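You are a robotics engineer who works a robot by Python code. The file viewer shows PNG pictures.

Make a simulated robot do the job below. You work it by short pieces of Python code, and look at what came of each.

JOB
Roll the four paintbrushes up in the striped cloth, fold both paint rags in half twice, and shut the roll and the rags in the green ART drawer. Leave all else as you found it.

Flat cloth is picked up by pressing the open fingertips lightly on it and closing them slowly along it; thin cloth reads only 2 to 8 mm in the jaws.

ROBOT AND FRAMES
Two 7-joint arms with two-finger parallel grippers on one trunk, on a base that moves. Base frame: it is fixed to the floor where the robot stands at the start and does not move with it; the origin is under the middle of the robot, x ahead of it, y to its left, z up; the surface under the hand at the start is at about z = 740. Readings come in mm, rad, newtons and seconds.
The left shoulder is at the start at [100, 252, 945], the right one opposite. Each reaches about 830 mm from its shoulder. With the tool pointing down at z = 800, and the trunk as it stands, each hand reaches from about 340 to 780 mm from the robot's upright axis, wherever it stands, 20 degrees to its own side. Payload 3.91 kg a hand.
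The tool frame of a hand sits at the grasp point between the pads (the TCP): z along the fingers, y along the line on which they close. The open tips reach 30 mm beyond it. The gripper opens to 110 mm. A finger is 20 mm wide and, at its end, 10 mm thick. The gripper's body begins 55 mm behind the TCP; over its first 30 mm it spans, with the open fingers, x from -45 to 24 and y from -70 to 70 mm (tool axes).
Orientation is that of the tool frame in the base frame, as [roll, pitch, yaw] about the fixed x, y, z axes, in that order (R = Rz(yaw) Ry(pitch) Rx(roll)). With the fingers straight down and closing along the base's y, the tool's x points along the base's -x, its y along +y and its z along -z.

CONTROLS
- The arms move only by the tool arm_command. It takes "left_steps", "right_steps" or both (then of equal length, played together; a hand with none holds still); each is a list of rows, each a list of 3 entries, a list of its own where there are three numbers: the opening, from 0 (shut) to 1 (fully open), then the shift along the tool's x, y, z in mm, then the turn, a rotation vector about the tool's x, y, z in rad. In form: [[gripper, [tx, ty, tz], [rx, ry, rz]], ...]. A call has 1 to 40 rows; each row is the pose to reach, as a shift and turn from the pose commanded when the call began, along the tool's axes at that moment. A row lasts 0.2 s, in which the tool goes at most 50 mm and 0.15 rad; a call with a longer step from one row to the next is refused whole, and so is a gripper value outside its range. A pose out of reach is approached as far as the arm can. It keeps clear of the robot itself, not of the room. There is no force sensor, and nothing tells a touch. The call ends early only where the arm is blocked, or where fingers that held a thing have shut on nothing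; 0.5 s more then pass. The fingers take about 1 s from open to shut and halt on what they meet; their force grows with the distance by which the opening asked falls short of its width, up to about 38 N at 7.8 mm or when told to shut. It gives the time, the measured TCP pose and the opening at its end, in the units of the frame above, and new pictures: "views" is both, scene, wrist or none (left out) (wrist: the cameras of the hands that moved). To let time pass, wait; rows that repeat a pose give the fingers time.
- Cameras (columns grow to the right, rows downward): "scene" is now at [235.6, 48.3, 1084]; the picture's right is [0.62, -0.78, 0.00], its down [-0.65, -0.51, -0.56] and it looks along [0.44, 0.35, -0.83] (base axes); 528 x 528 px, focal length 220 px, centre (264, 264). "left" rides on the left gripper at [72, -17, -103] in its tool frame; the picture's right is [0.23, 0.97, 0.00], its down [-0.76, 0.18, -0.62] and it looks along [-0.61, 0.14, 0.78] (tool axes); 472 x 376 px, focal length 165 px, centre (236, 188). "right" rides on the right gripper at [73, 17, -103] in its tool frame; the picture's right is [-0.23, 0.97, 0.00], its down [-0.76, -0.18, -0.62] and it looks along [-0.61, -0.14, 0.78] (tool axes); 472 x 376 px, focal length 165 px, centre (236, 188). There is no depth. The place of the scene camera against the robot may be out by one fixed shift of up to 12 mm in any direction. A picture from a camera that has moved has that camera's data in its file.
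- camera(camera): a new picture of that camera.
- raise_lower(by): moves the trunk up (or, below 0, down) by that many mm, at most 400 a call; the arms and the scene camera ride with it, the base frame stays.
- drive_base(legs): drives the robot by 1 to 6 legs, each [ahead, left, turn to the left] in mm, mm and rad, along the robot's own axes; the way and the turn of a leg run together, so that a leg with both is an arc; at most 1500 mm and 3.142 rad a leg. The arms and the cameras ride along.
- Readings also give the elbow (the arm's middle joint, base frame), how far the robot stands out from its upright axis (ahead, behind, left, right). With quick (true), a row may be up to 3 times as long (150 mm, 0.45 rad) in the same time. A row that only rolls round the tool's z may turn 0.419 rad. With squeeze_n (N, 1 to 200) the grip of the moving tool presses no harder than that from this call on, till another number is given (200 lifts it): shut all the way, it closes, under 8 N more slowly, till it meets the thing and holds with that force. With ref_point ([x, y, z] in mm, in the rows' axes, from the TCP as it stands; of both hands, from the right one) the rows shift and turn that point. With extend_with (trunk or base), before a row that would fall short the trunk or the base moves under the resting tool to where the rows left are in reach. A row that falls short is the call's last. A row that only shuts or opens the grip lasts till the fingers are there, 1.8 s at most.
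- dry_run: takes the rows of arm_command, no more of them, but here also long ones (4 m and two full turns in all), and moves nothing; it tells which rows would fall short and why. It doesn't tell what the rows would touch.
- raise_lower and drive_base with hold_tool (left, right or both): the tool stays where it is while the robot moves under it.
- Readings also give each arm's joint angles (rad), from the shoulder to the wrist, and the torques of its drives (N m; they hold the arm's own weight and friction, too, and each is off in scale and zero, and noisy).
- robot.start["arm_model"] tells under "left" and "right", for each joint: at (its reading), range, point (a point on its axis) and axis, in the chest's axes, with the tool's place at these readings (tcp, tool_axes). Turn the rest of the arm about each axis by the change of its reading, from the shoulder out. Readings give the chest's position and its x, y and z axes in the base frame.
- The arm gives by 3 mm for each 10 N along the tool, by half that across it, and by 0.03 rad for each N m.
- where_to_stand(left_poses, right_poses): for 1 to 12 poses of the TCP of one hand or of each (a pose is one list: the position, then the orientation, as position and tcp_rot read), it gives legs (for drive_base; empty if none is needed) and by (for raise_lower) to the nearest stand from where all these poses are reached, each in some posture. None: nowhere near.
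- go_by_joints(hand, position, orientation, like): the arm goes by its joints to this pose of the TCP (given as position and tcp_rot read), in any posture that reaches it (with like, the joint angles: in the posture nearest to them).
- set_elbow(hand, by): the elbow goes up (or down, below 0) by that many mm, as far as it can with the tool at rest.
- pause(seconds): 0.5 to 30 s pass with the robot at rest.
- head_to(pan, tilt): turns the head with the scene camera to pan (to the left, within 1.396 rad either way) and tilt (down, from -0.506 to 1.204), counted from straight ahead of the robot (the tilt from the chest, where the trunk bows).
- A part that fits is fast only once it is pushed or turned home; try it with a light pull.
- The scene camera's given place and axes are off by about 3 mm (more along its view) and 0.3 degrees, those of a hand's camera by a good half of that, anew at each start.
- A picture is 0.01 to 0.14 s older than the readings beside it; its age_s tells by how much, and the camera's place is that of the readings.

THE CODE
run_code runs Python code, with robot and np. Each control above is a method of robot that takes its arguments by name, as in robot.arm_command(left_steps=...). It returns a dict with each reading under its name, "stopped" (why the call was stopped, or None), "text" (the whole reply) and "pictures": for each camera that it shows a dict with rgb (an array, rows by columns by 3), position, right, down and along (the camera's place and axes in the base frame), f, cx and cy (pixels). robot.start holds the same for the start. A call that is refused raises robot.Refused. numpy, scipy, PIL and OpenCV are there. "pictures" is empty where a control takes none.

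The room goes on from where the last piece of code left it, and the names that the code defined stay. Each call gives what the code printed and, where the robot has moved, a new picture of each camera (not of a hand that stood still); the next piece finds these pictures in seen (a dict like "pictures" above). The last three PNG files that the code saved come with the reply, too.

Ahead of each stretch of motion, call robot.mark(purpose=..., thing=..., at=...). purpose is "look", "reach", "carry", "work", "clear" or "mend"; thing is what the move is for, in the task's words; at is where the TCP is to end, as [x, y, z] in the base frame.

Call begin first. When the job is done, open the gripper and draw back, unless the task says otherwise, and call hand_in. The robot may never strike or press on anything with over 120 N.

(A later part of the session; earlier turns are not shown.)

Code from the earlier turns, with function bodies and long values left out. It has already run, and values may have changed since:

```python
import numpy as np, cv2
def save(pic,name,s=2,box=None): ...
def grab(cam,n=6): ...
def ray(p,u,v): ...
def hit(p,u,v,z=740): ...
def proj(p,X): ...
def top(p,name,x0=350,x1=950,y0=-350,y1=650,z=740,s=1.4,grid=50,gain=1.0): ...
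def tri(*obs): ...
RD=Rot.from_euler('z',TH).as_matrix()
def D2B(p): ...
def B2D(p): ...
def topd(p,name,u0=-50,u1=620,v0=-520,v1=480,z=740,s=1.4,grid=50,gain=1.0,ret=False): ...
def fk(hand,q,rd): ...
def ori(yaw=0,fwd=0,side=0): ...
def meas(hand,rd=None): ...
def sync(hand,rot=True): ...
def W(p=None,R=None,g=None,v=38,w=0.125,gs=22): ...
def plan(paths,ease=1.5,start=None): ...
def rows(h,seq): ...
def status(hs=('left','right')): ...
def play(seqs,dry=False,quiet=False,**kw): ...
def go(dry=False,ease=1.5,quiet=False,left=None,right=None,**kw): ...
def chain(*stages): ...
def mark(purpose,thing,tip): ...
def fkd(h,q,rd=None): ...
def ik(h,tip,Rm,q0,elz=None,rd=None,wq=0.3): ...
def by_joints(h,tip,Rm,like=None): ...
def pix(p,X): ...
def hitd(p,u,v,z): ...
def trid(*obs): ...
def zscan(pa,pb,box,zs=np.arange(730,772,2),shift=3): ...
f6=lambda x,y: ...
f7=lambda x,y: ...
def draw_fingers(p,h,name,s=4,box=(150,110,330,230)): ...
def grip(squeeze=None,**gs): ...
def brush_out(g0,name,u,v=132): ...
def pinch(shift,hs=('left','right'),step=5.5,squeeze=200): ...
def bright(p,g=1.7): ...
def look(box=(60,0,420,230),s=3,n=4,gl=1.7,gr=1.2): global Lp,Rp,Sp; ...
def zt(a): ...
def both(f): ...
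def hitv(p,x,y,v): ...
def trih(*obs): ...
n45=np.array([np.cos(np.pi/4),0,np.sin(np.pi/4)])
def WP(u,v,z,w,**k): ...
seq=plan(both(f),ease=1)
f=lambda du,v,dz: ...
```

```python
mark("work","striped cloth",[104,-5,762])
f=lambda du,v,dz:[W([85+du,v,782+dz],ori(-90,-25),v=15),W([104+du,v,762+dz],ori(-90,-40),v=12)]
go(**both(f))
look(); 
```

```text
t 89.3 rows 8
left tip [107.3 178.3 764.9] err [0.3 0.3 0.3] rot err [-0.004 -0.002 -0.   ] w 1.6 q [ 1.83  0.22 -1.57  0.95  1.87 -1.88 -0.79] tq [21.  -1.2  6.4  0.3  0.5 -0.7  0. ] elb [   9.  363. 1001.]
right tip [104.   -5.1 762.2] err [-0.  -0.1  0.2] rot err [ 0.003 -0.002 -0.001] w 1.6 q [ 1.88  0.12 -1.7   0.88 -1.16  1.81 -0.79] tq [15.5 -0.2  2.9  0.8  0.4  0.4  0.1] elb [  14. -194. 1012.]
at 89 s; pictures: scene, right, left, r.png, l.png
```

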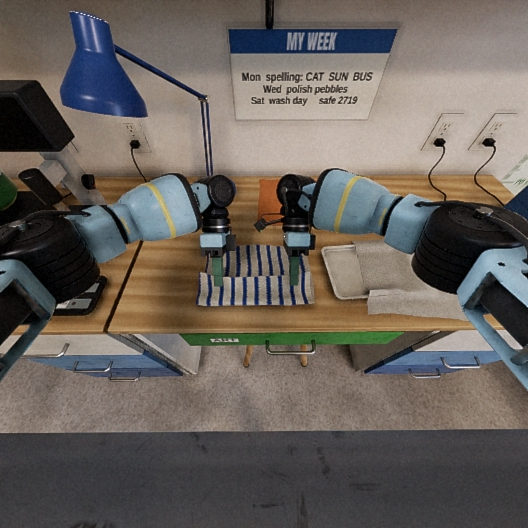

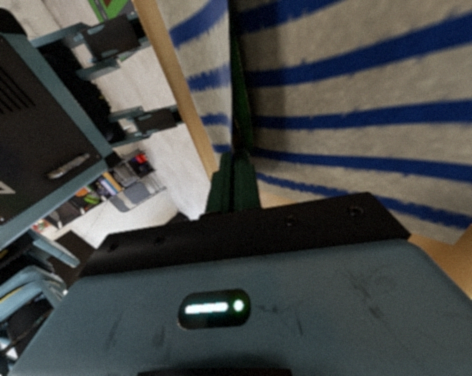

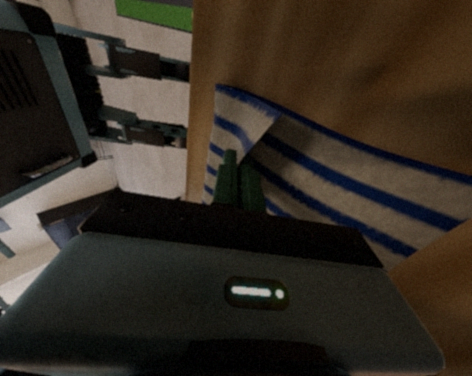

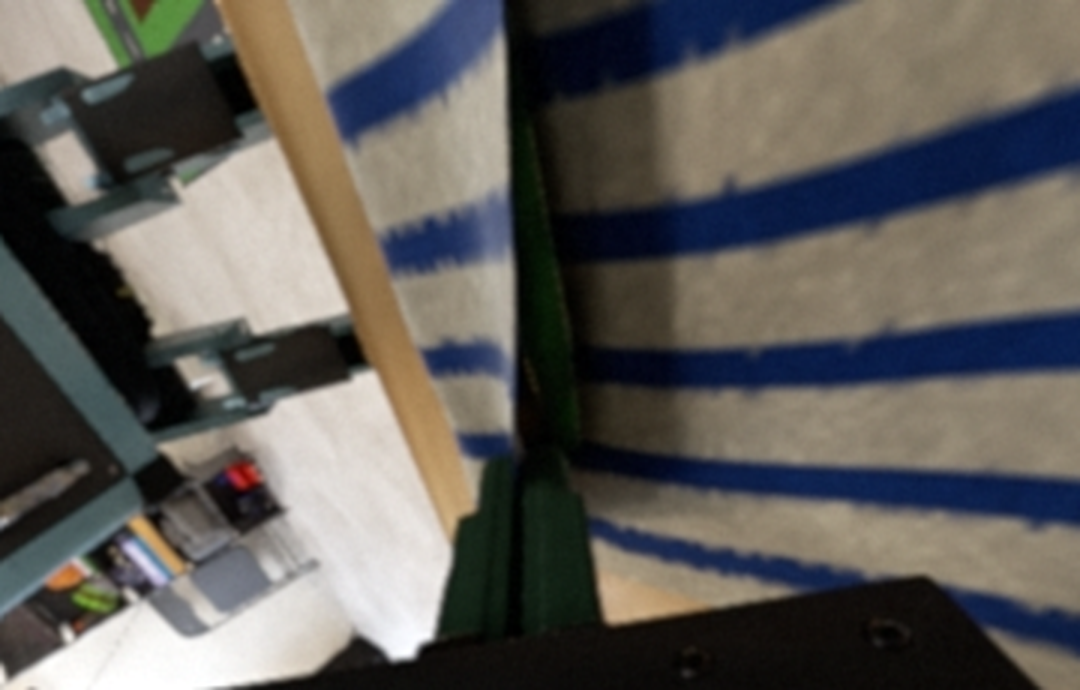

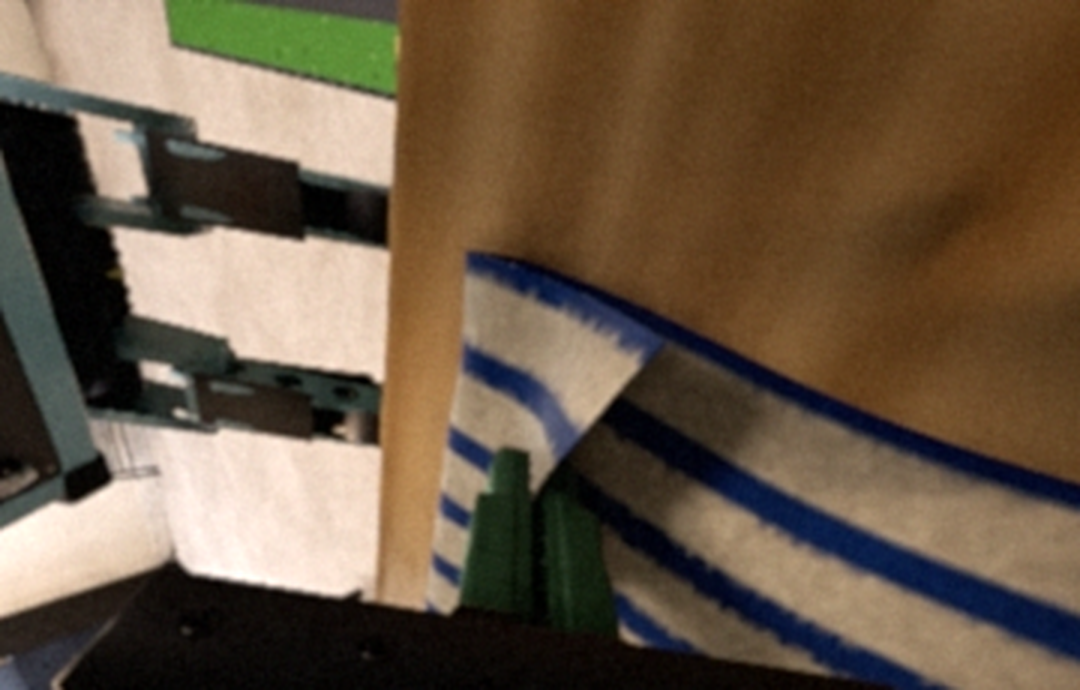

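```python
mark("clear","striped cloth",[135,-5,775])
grip(left=14,right=14)
mark("reach","striped cloth",[212,-5,741])
f=lambda du,v,dz:[W([128+du,v,769+dz],ori(-90,-34),16,v=15),W([170+du,v,782+dz],ori(-90,-15),45),W([212+du,v,764+dz],ori(-90,0),70)]
go(**both(f))
look()
topd(Rp,'a.png',u0=30,u1=280,v0=-70,v1=130,z=740,s=3.5,grid=10); topd(Lp,'b.png',u0=30,u1=280,v0=110,v1=280,z=742,s=3.5,grid=10,gain=1.6); save(Sp,'c.png',6,(170,220,340,340))
```

```text
t 89.9 rows 1
left tip [107.1 178.  764.8] err [ 0.1 -0.   0.2] rot err [-0.004 -0.002 -0.   ] w 13.7 q [ 1.83  0.22 -1.57  0.95  1.87 -1.88 -0.79] tq [21.5 -1.1  6.4 -0.1  0.4 -0.7  0.1] elb [   9.  363. 1001.]
right tip [104.2  -5.4 762.2] err [ 0.2 -0.4  0.2] rot err [ 0.004 -0.004 -0.003] w 13.7 q [ 1.88  0.12 -1.7   0.88 -1.16  1.81 -0.79] tq [15.  -1.1  3.8 -0.2  0.5  0.5  0. ] elb [  14. -194. 1012.]
t 92.0 rows 8
left tip [215.4 177.6 766.7] err [ 0.4 -0.4  0.1] rot err [ 0.     0.004 -0.002] w 69.9 q [ 1.94  0.34 -1.62  1.25  1.46 -1.42 -0.65] tq [21.8 -0.1  7.6  0.1 -0.  -0.2  0.1] elb [  10.  402. 1036.]
right tip [211.9  -4.9 764.2] err [-0.1  0.1  0.2] rot err [ 0.002 -0.002  0.002] w 70.3 q [ 2.03  0.24 -1.79  1.2  -1.56  1.32 -0.6 ] tq [15.4 -0.   4.1 -0.1  0.1  0.  -0. ] elb [  18. -234. 1059.]
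at 92 s; pictures: scene, right, left, a.png, b.png, c.png
```

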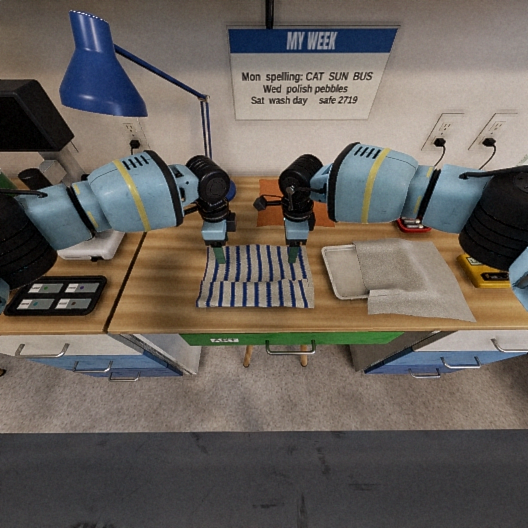

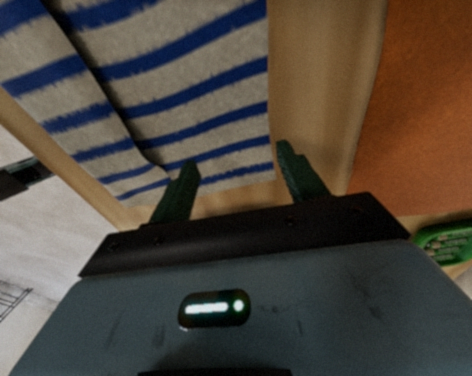

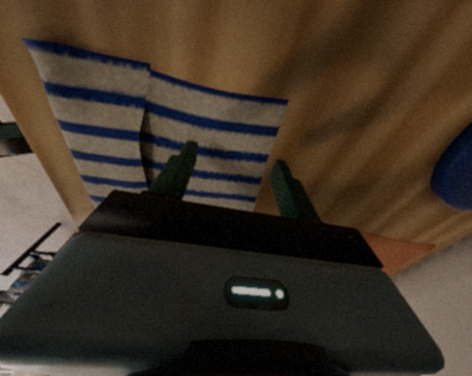

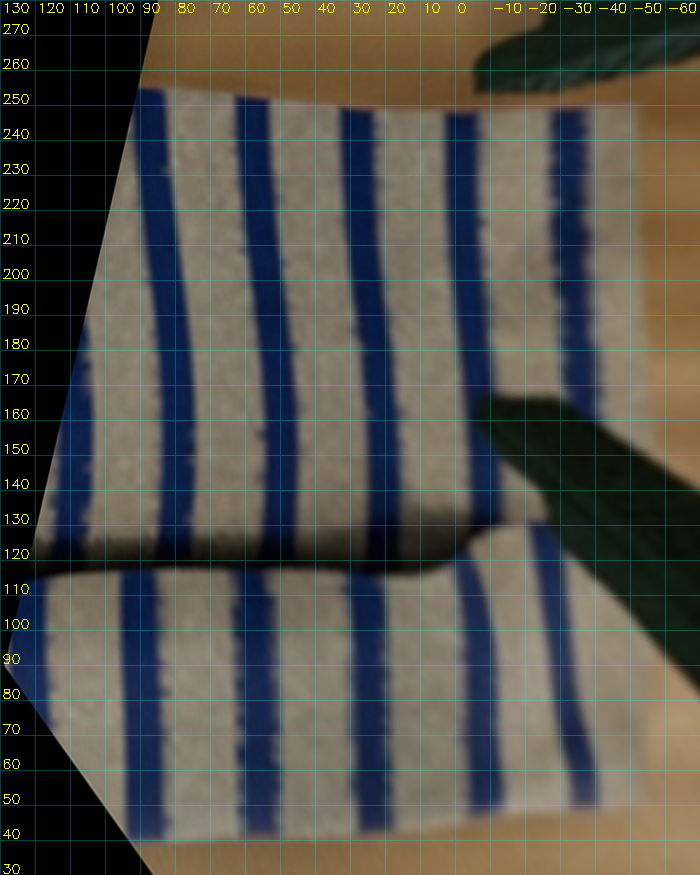

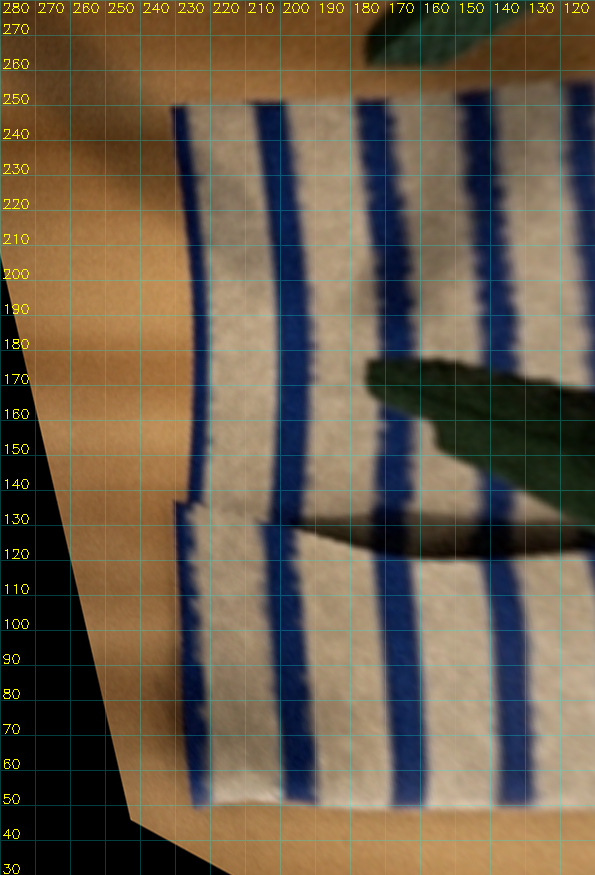

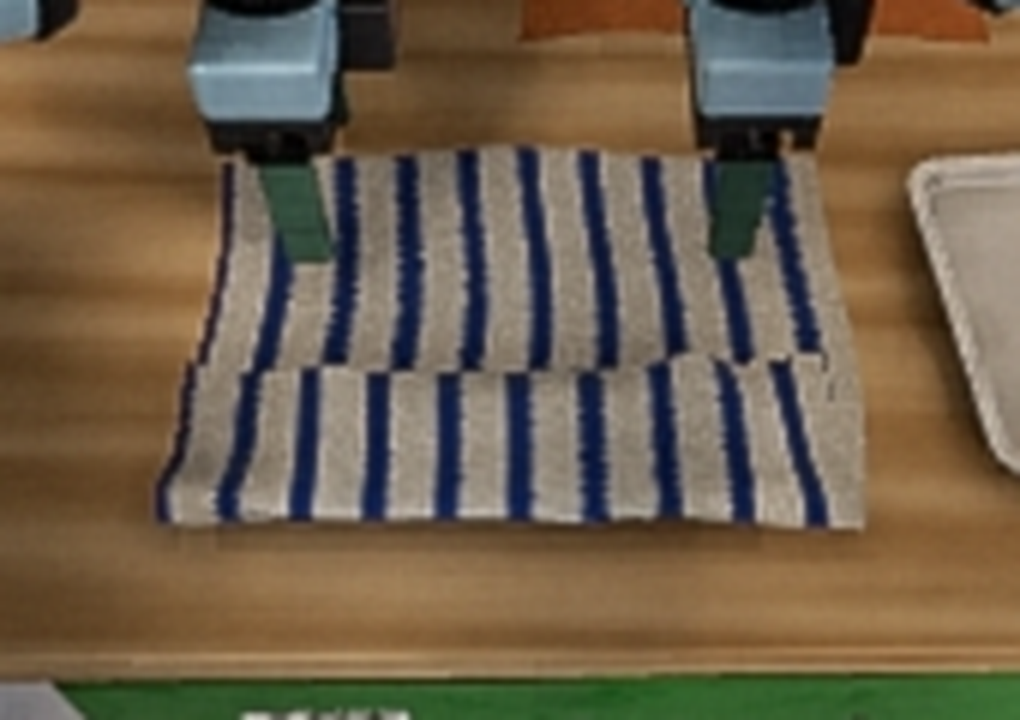

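```python
mark("reach","striped cloth",[209.5,-5,739])
go(left=[W([213.5,178,741],v=9)],right=[W([209.5,-5,738.3],v=9)])
mark("work","striped cloth",[195,-5,739])
pinch({'left':[-15,0,0],'right':[-15,0,0]},step=8)
look(); save(Sp,'c.png',6,(170,220,340,340))
```

```text
t 93.3 rows 5
left tip [214.  178.5 742.8] err [0.5 0.5 1.8] rot err [ 0.     0.001 -0.001] w 69.8 q [ 1.9   0.33 -1.63  1.23  1.43 -1.39 -0.65] tq [19.  -0.3  6.4  0.1  0.   0.   0.1] elb [   8.  400. 1023.]
right tip [209.4  -5.1 738.8] err [-0.1 -0.1  0.5] rot err [ 0.002 -0.002  0.004] w 70.3 q [ 1.99  0.23 -1.8   1.18 -1.58  1.29 -0.61] tq [14.9 -0.1  4.3 -0.6  0.  -0.1  0.1] elb [  18. -231. 1045.]
t 95.5 rows 10
left tip [199.6 177.6 742.6] err [ 1.1 -0.4  1.6] rot err [-0.004 -0.002 -0.005] w 2.2 q [ 1.9   0.36 -1.63  1.31  1.42 -1.39 -0.6 ] tq [18.4 -0.   6.4  0.6  0.1 -0.2  0.1] elb [   5.  411. 1022.]
right tip [194.2  -5.1 738.5] err [-0.3 -0.1  0.2] rot err [ 0.003 -0.004  0.002] w 0.0 q [ 1.99  0.26 -1.81  1.28 -1.6   1.28 -0.55] tq [15.1  0.6  4.3 -0.2  0.1 -0.   0.1] elb [  16. -242. 1047.]
at 96 s; pictures: scene, right, left, r.png, l.png, c.png
```

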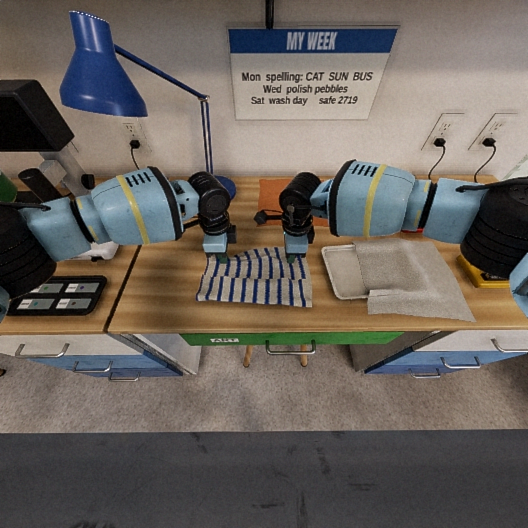

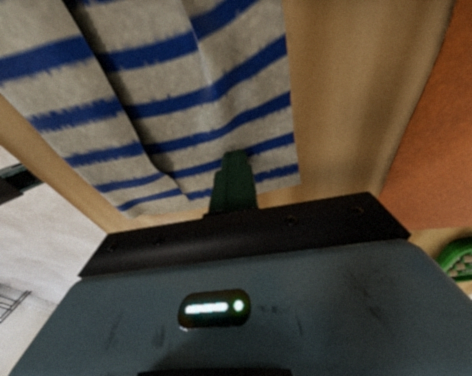

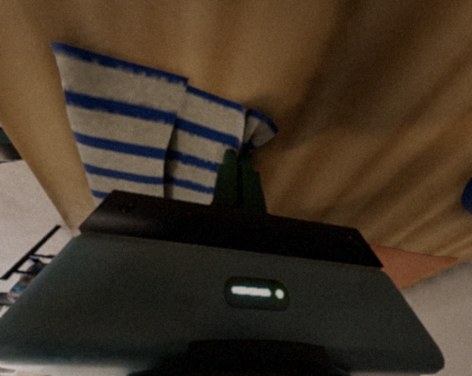

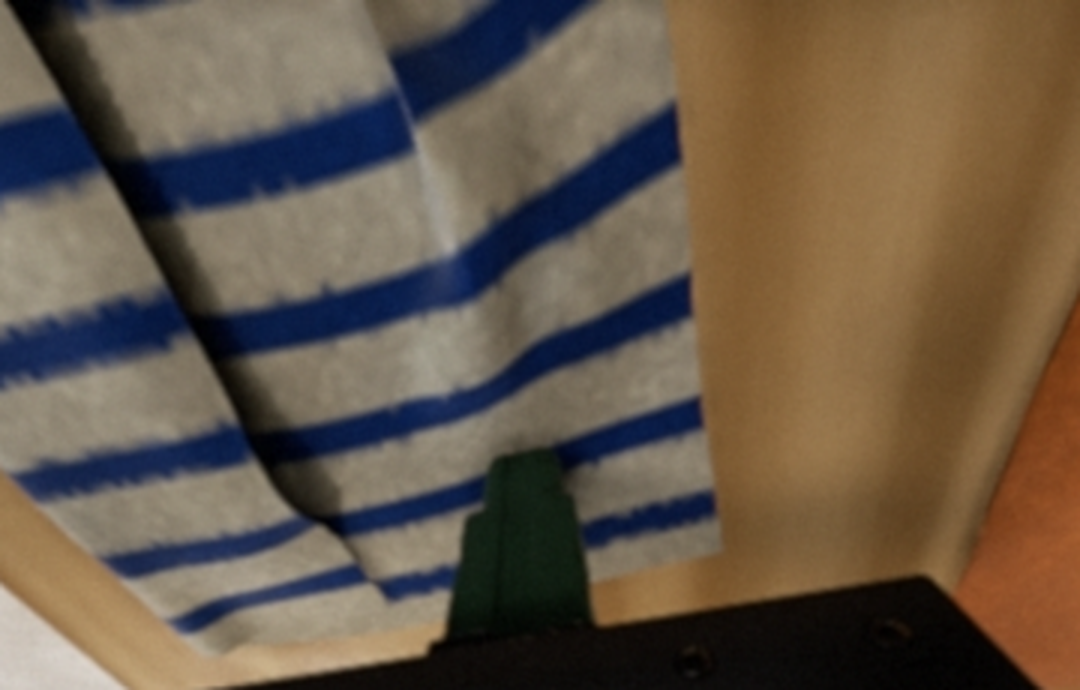

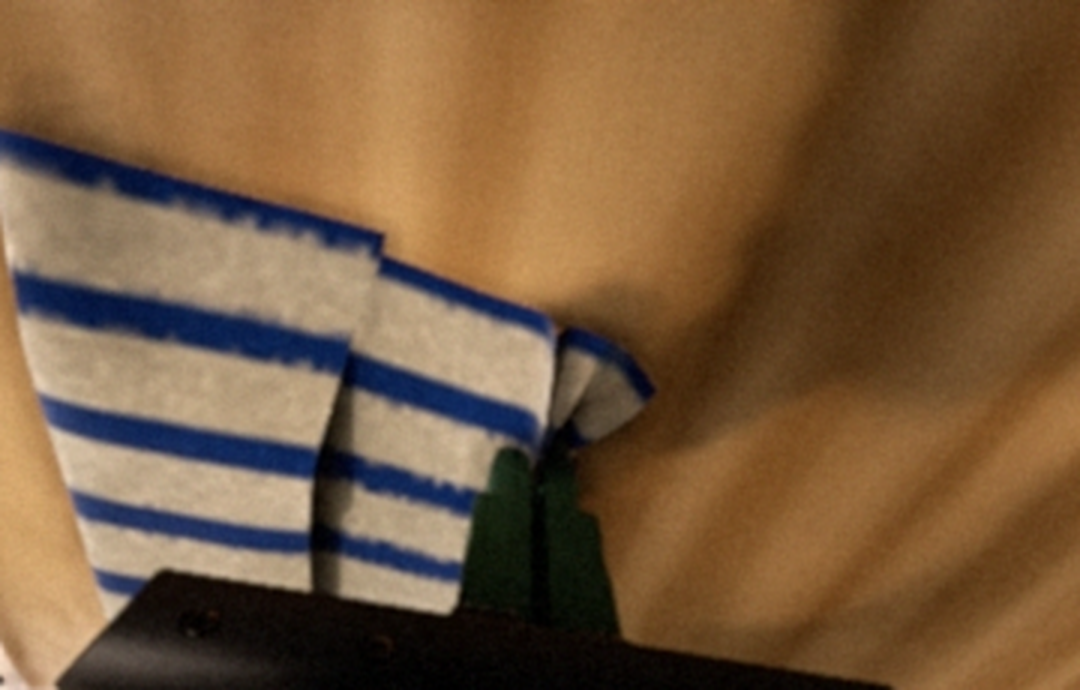

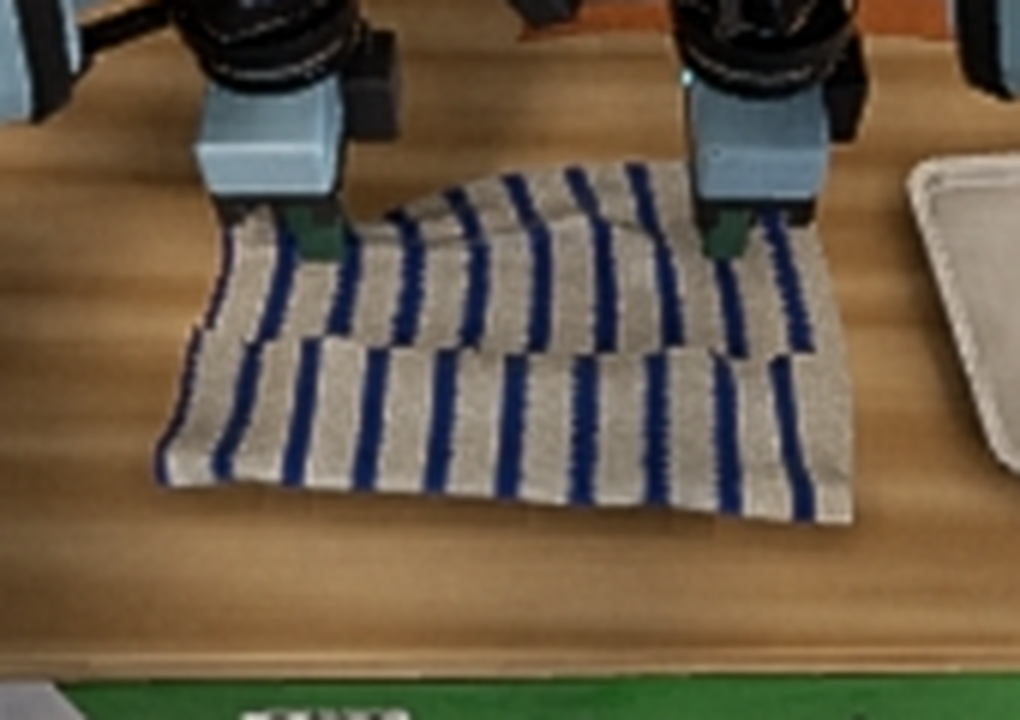

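```python
e=hitd(Rp,60+704/3,430/3,738.5); print(e, hitd(Rp,60+712/3,500/3,738.5))
c=e[0]-4-35
mark("mend","striped cloth",[c,-5,737])
go(right=[W([196,-5,750],g=10,v=12),W([c,-5,750],g=70),W([c,-5,736.2],v=8)])
look(); 
```

```text
[247.4   0.1 738.5] [249.6 -23.9 738.5]
t 97.3 rows 7
right tip [208.9  -5.2 738.4] err [ 0.5 -0.2  2.2] rot err [ 0.002 -0.004  0.002] w 70.3 q [ 1.98  0.23 -1.8   1.19 -1.59  1.29 -0.6 ] tq [13.9 -0.2  3.3 -0.7  0.2 -0.1  0.1] elb [  17. -232. 1044.]
at 97 s; pictures: scene, right, r.png, l.png
```

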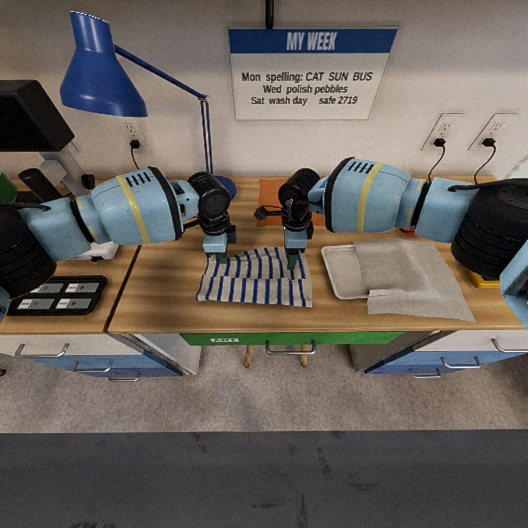

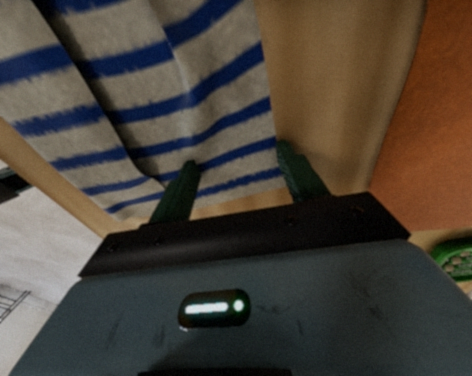

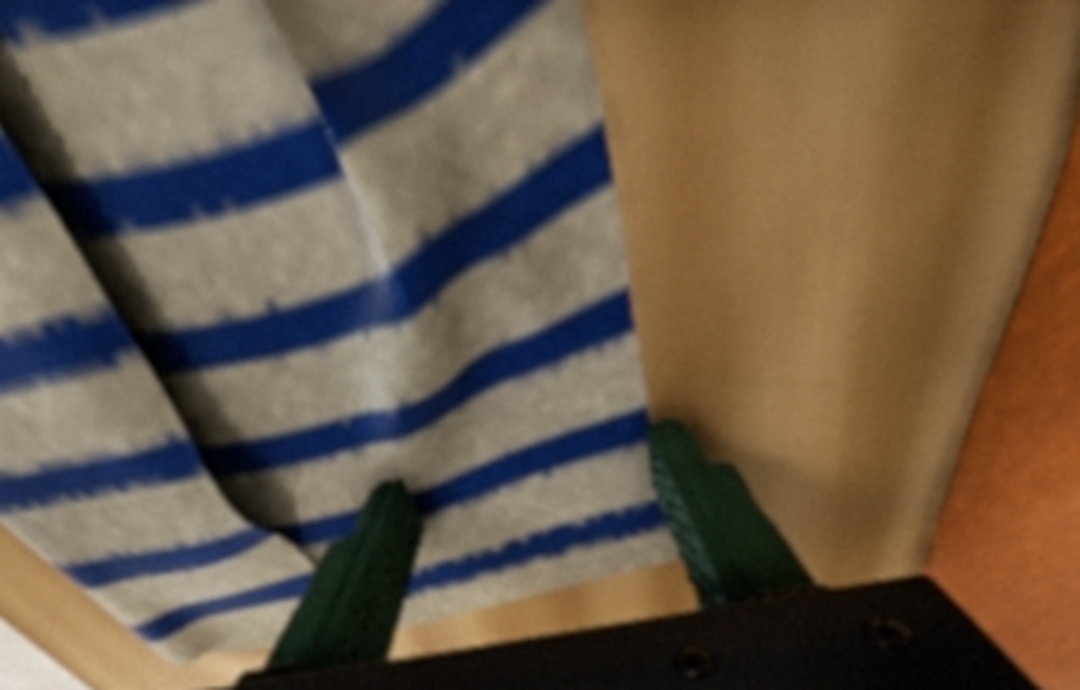

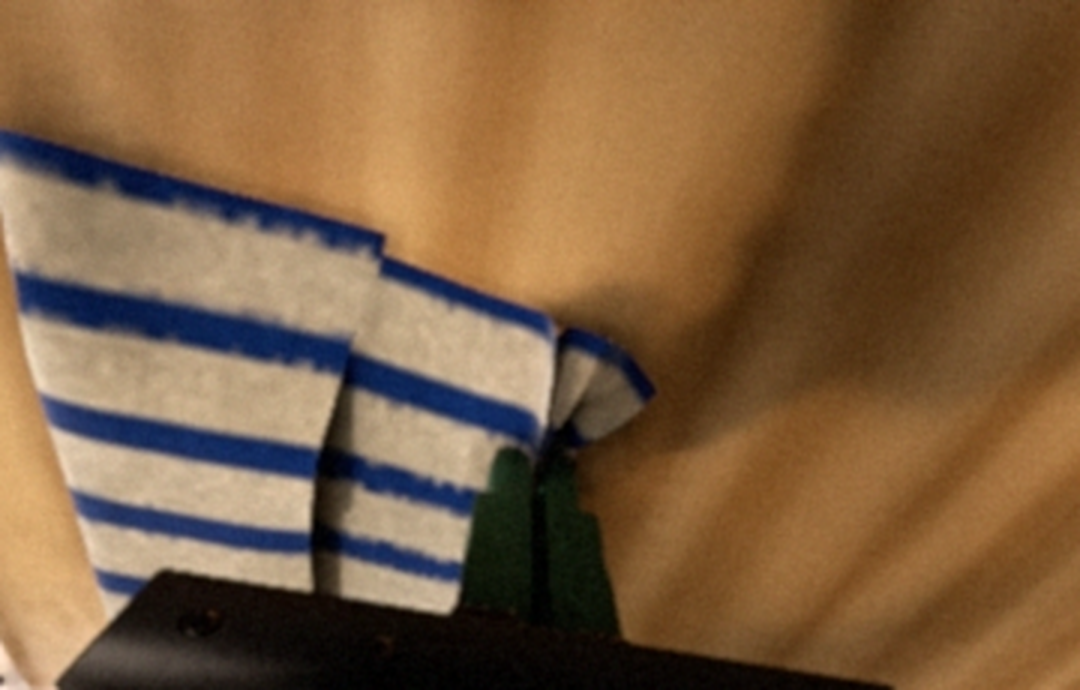

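```python
mark("work","striped cloth",[195,-5,737])
pinch({'right':[-13.5,0,0.5]},hs=('right',),step=8)
look(); save(Sp,'c.png',6,(170,220,340,340))
```

```text
t 99.4 rows 10
right tip [196.   -5.  738.2] err [1.1 0.  1.5] rot err [ 0.002 -0.007 -0.   ] w 1.9 q [ 1.99  0.26 -1.81  1.27 -1.6   1.28 -0.55] tq [13.6  0.8  3.7  0.3  0.1  0.2  0.1] elb [  15. -241. 1045.]
at 99 s; pictures: scene, right, r.png, l.png, c.png
```

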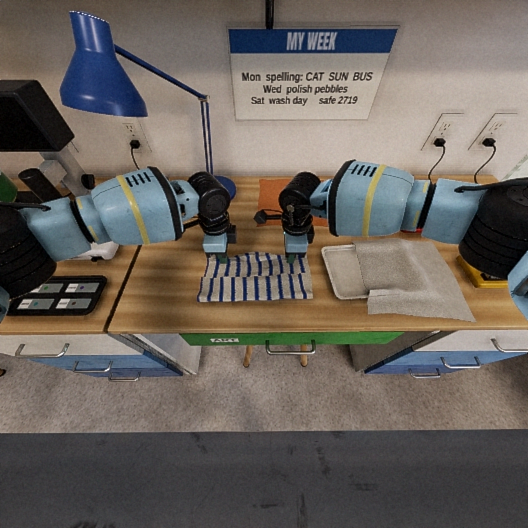

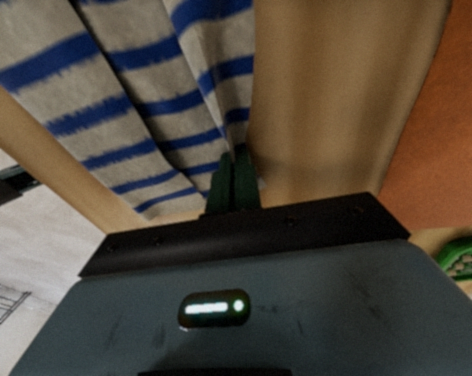

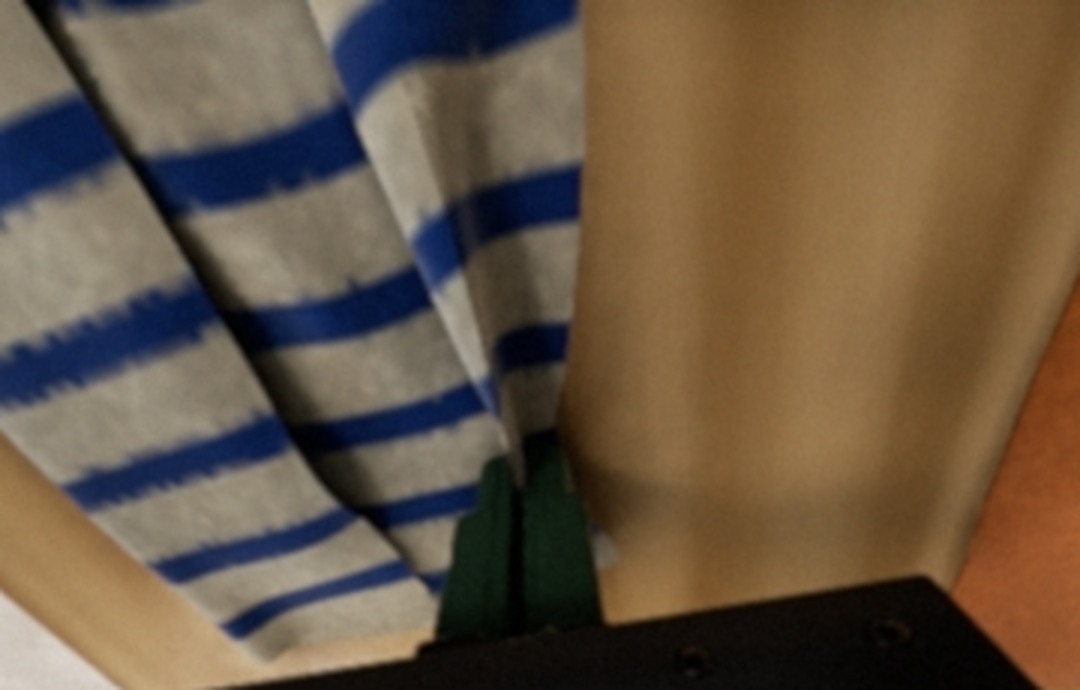

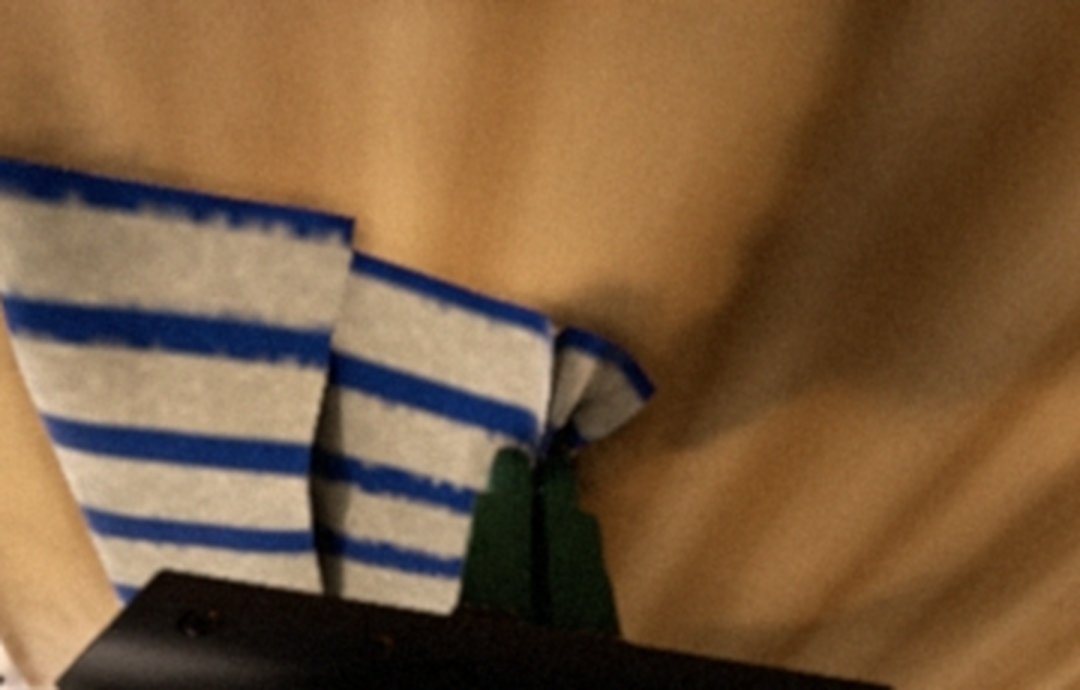

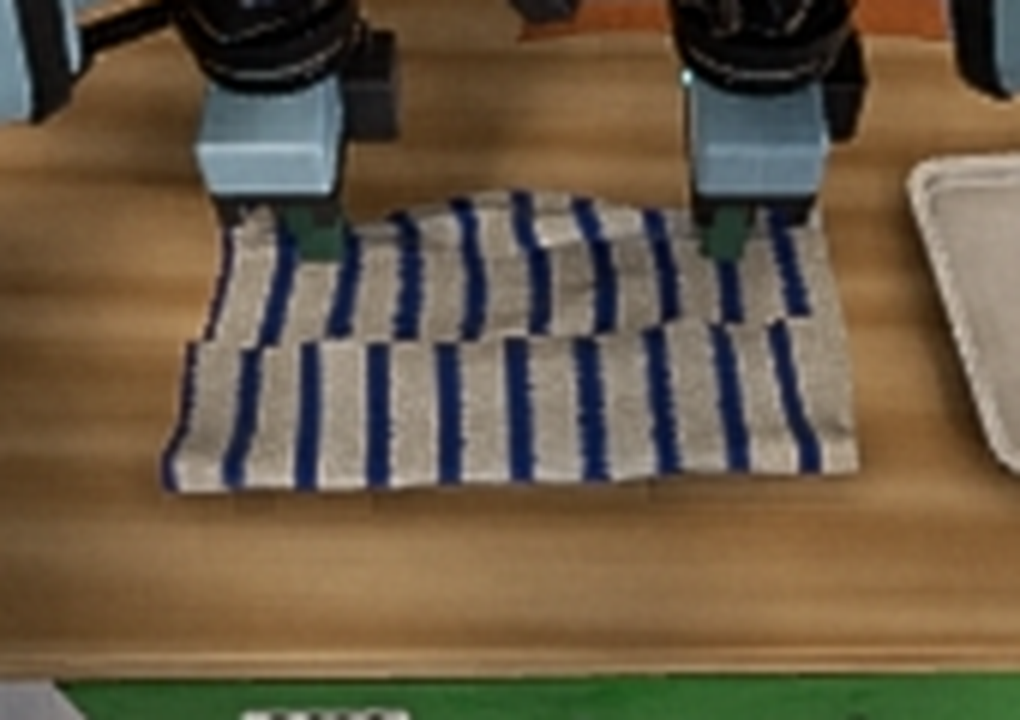

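```python
def both(f): return dict(left=f(2,178,3.2),right=f(0,-5,0))
mark("work","striped cloth",[104,-5,765])
f=lambda du,v,dz:[W([192+du,v,755+dz],ori(-90,-3),v=12),W([174+du,v,778+dz],ori(-90,0),v=15),W([144+du,v,789+dz],ori(-90,14),v=15),W([118+du,v,779+dz],ori(-90,30),v=15),W([104+du,v,766+dz],ori(-90,40),v=12)]
go(**both(f))
look(); save(Sp,'c.png',6,(170,220,340,340))
```

```text
t 102.5 rows 13
left tip [105.9 178.2 769.4] err [-0.1  0.2  0.2] rot err [-0.003 -0.     0.004] w 2.2 q [ 1.87  0.58 -1.86  2.2   0.46 -1.49  0.24] tq [14.9 -0.3  7.   1.6 -0.7 -0.4  0.1] elb [ -25.  477. 1013.]
right tip [103.7  -4.9 765.9] err [-0.3  0.1 -0.1] rot err [ 0.003 -0.     0.002] w 1.9 q [ 2.04  0.39 -2.05  2.14 -2.58  1.44  0.44] tq [11.7  0.1  4.9  1.8 -0.3  0.2  0.2] elb [   7. -285. 1058.]
at 103 s; pictures: scene, right, left, r.png, l.png, c.png
```

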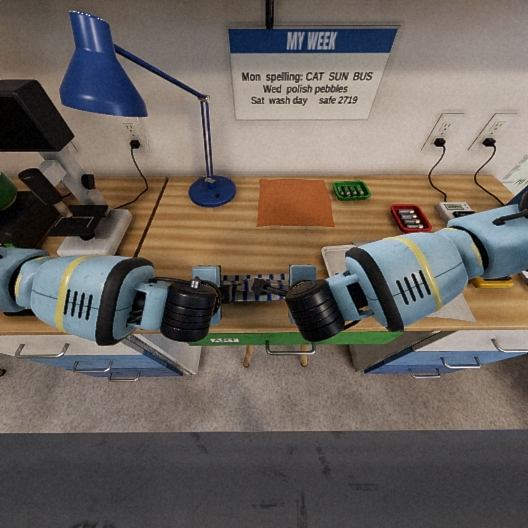

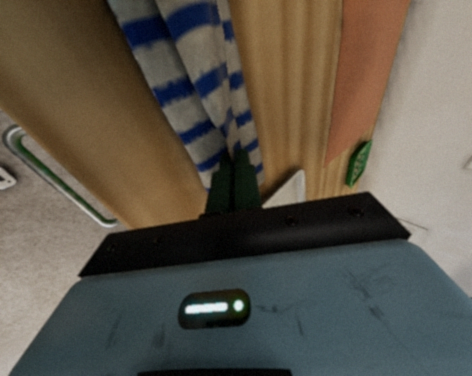

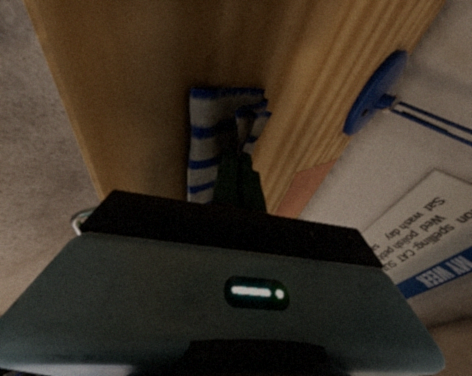

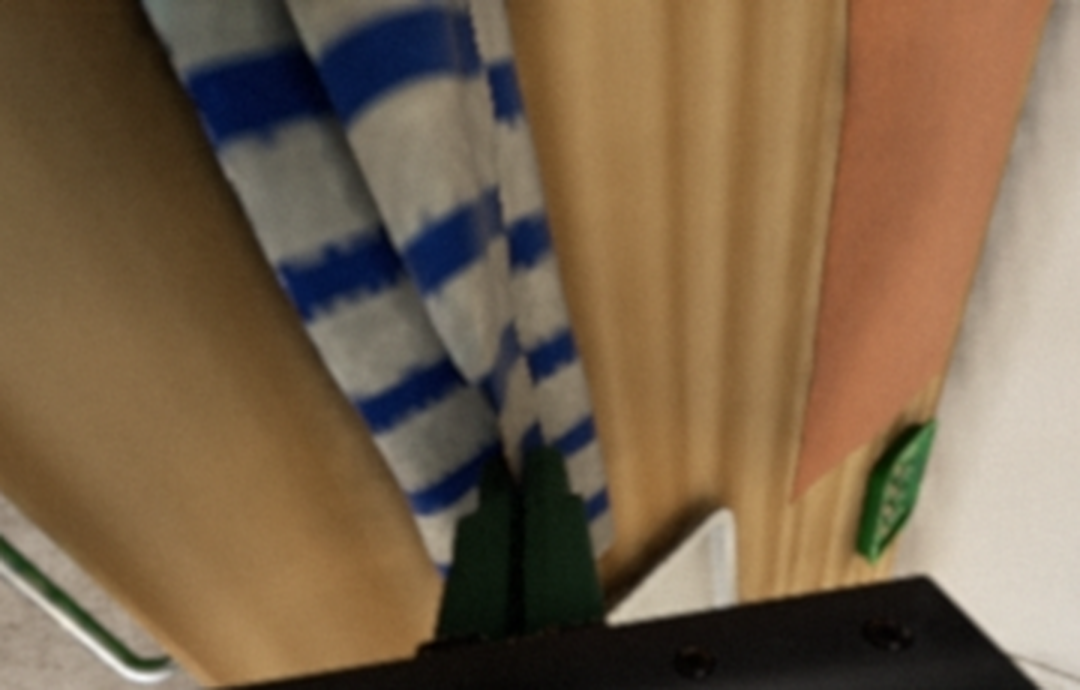

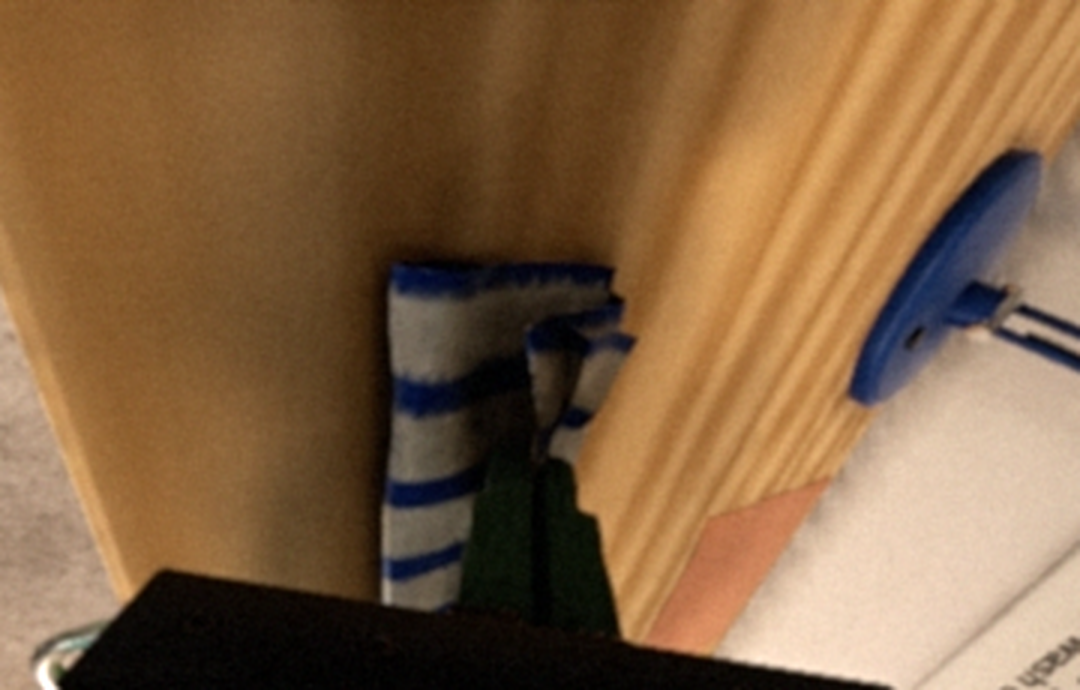

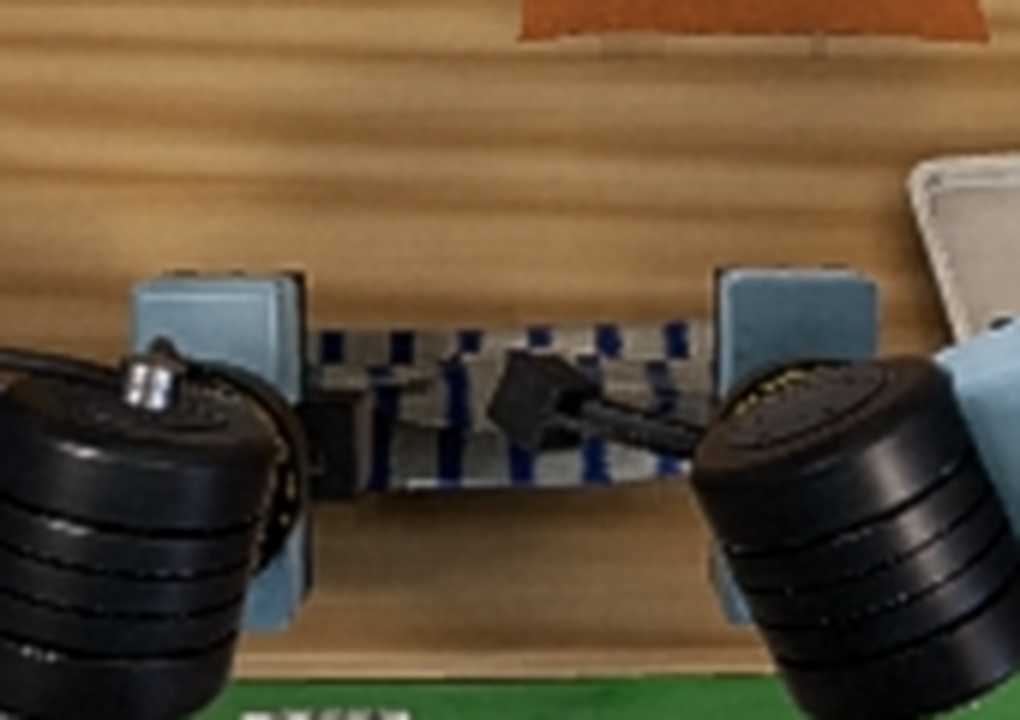

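```python
mark("work","striped cloth",[92,-5,764])
f=lambda du,v,dz:[W([92+du,v,764+dz],ori(-90,44),v=6)]
go(**both(f))
look(); save(Sp,'c.png',6,(170,220,340,340))
```

```text
t 103.7 rows 4
left tip [ 94.5 178.1 767.4] err [0.5 0.1 0.2] rot err [-0.004  0.001 -0.002] w 2.2 q [ 1.84  0.57 -1.9   2.24  0.34 -1.54  0.29] tq [14.6 -0.6  6.8  1.8 -0.6 -0.4  0.1] elb [ -27.  476. 1005.]
right tip [ 91.7  -5.2 763.8] err [-0.3 -0.2 -0.2] rot err [-0.005 -0.001  0.002] w 1.9 q [ 2.02  0.36 -2.09  2.18 -2.68  1.51  0.52] tq [11.6 -0.2  3.7  1.7 -0.4  0.4  0. ] elb [   8. -276. 1052.]
at 104 s; pictures: scene, right, left, r.png, l.png, c.png
```

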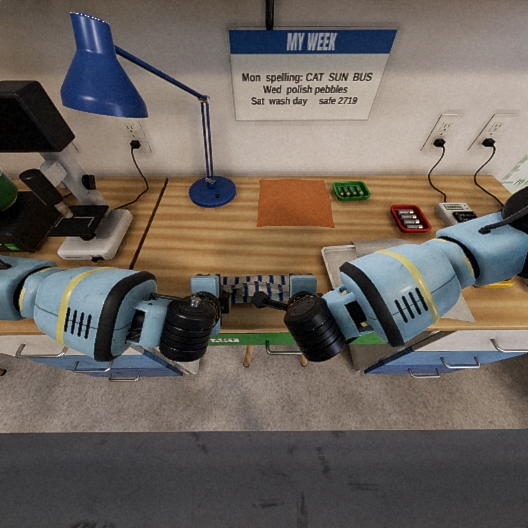

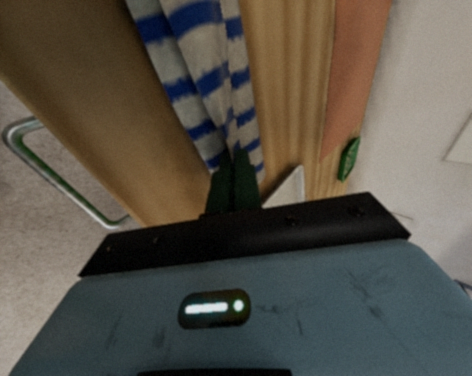

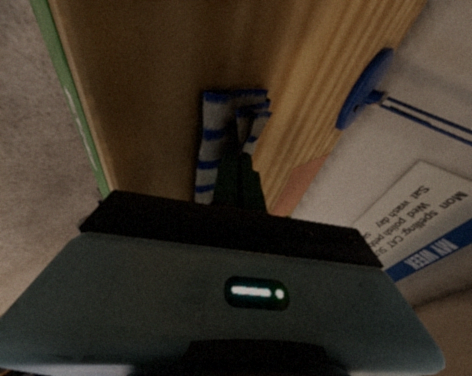

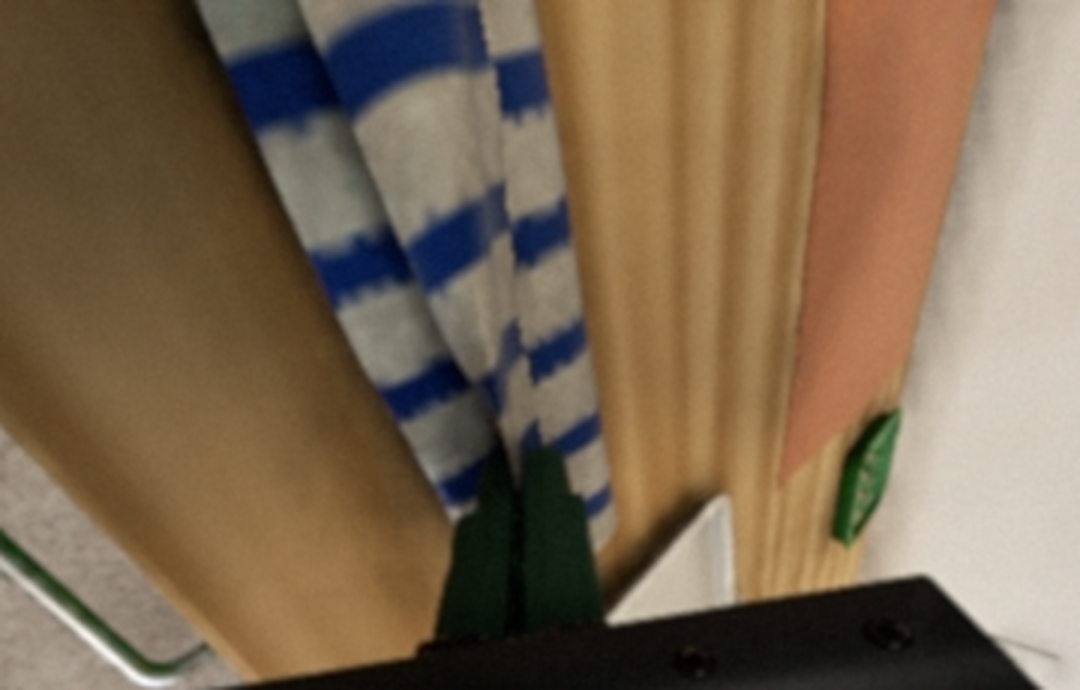

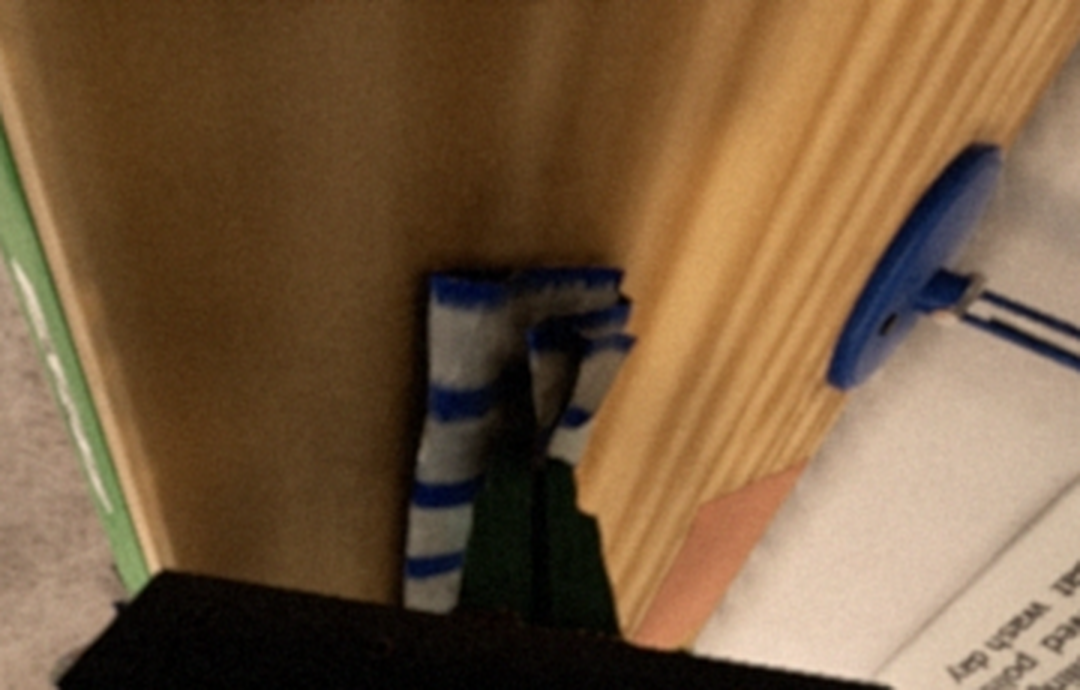

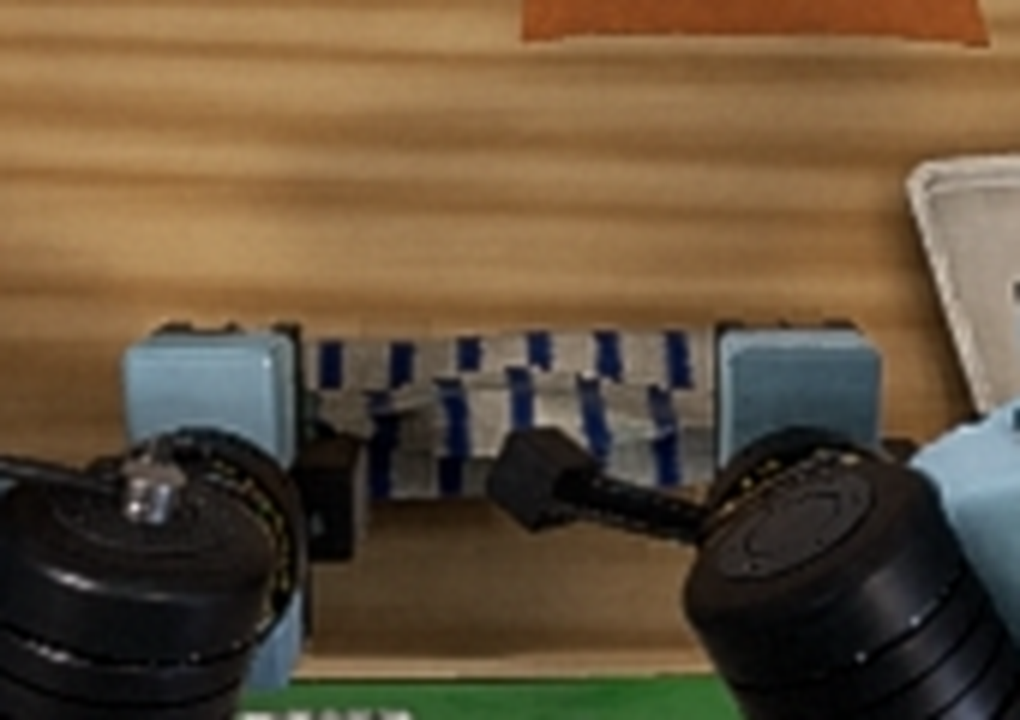

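```python
mark("clear","striped cloth",[70,-5,815])
grip(left=18,right=18)
f=lambda du,v,dz:[W([66+du,v,784+dz],ori(-90,42),22,v=12),W([60+du,v,808+dz],ori(-90,20),40),W([80+du,v,822+dz],ori(-90,0),60)]
go(**both(f))
look(); save(Sp,'c.png',6,(170,220,340,340))
```

```text
t 104.4 rows 1
left tip [ 94.6 178.1 769.5] err [0.6 0.1 2.3] rot err [-0.003 -0.002 -0.   ] w 17.8 q [ 1.84  0.57 -1.9   2.24  0.34 -1.55  0.29] tq [12.8 -0.2  5.5  2.2 -0.1 -0.   0.1] elb [ -27.  476. 1006.]
right tip [ 92.   -5.5 765.6] err [-0.  -0.5  1.6] rot err [-0.    -0.004 -0.   ] w 17.6 q [ 2.02  0.36 -2.09  2.18 -2.68  1.51  0.52] tq [10.5 -0.6  3.   2.1  0.1  0.  -0. ] elb [   8. -277. 1052.]
t 107.4 rows 11
left tip [ 82.1 178.1 825.1] err [ 0.1  0.1 -0.1] rot err [ 0.002  0.002 -0.003] w 60.9 q [ 2.    0.56 -1.58  1.91  1.46 -1.54 -0.22] tq [17.3  0.2  7.7  0.2 -0.1 -0.1  0.1] elb [ -13.  471. 1059.]
right tip [ 80.1  -5.2 822.5] err [ 0.1 -0.2  0.5] rot err [ 0.002 -0.004 -0.002] w 60.6 q [ 2.14  0.44 -1.76  1.86 -1.59  1.39 -0.15] tq [13.1  0.8  5.   0.6  0.1  0.   0. ] elb [   3. -300. 1098.]
at 107 s; pictures: scene, right, left, r.png, l.png, c.png
```

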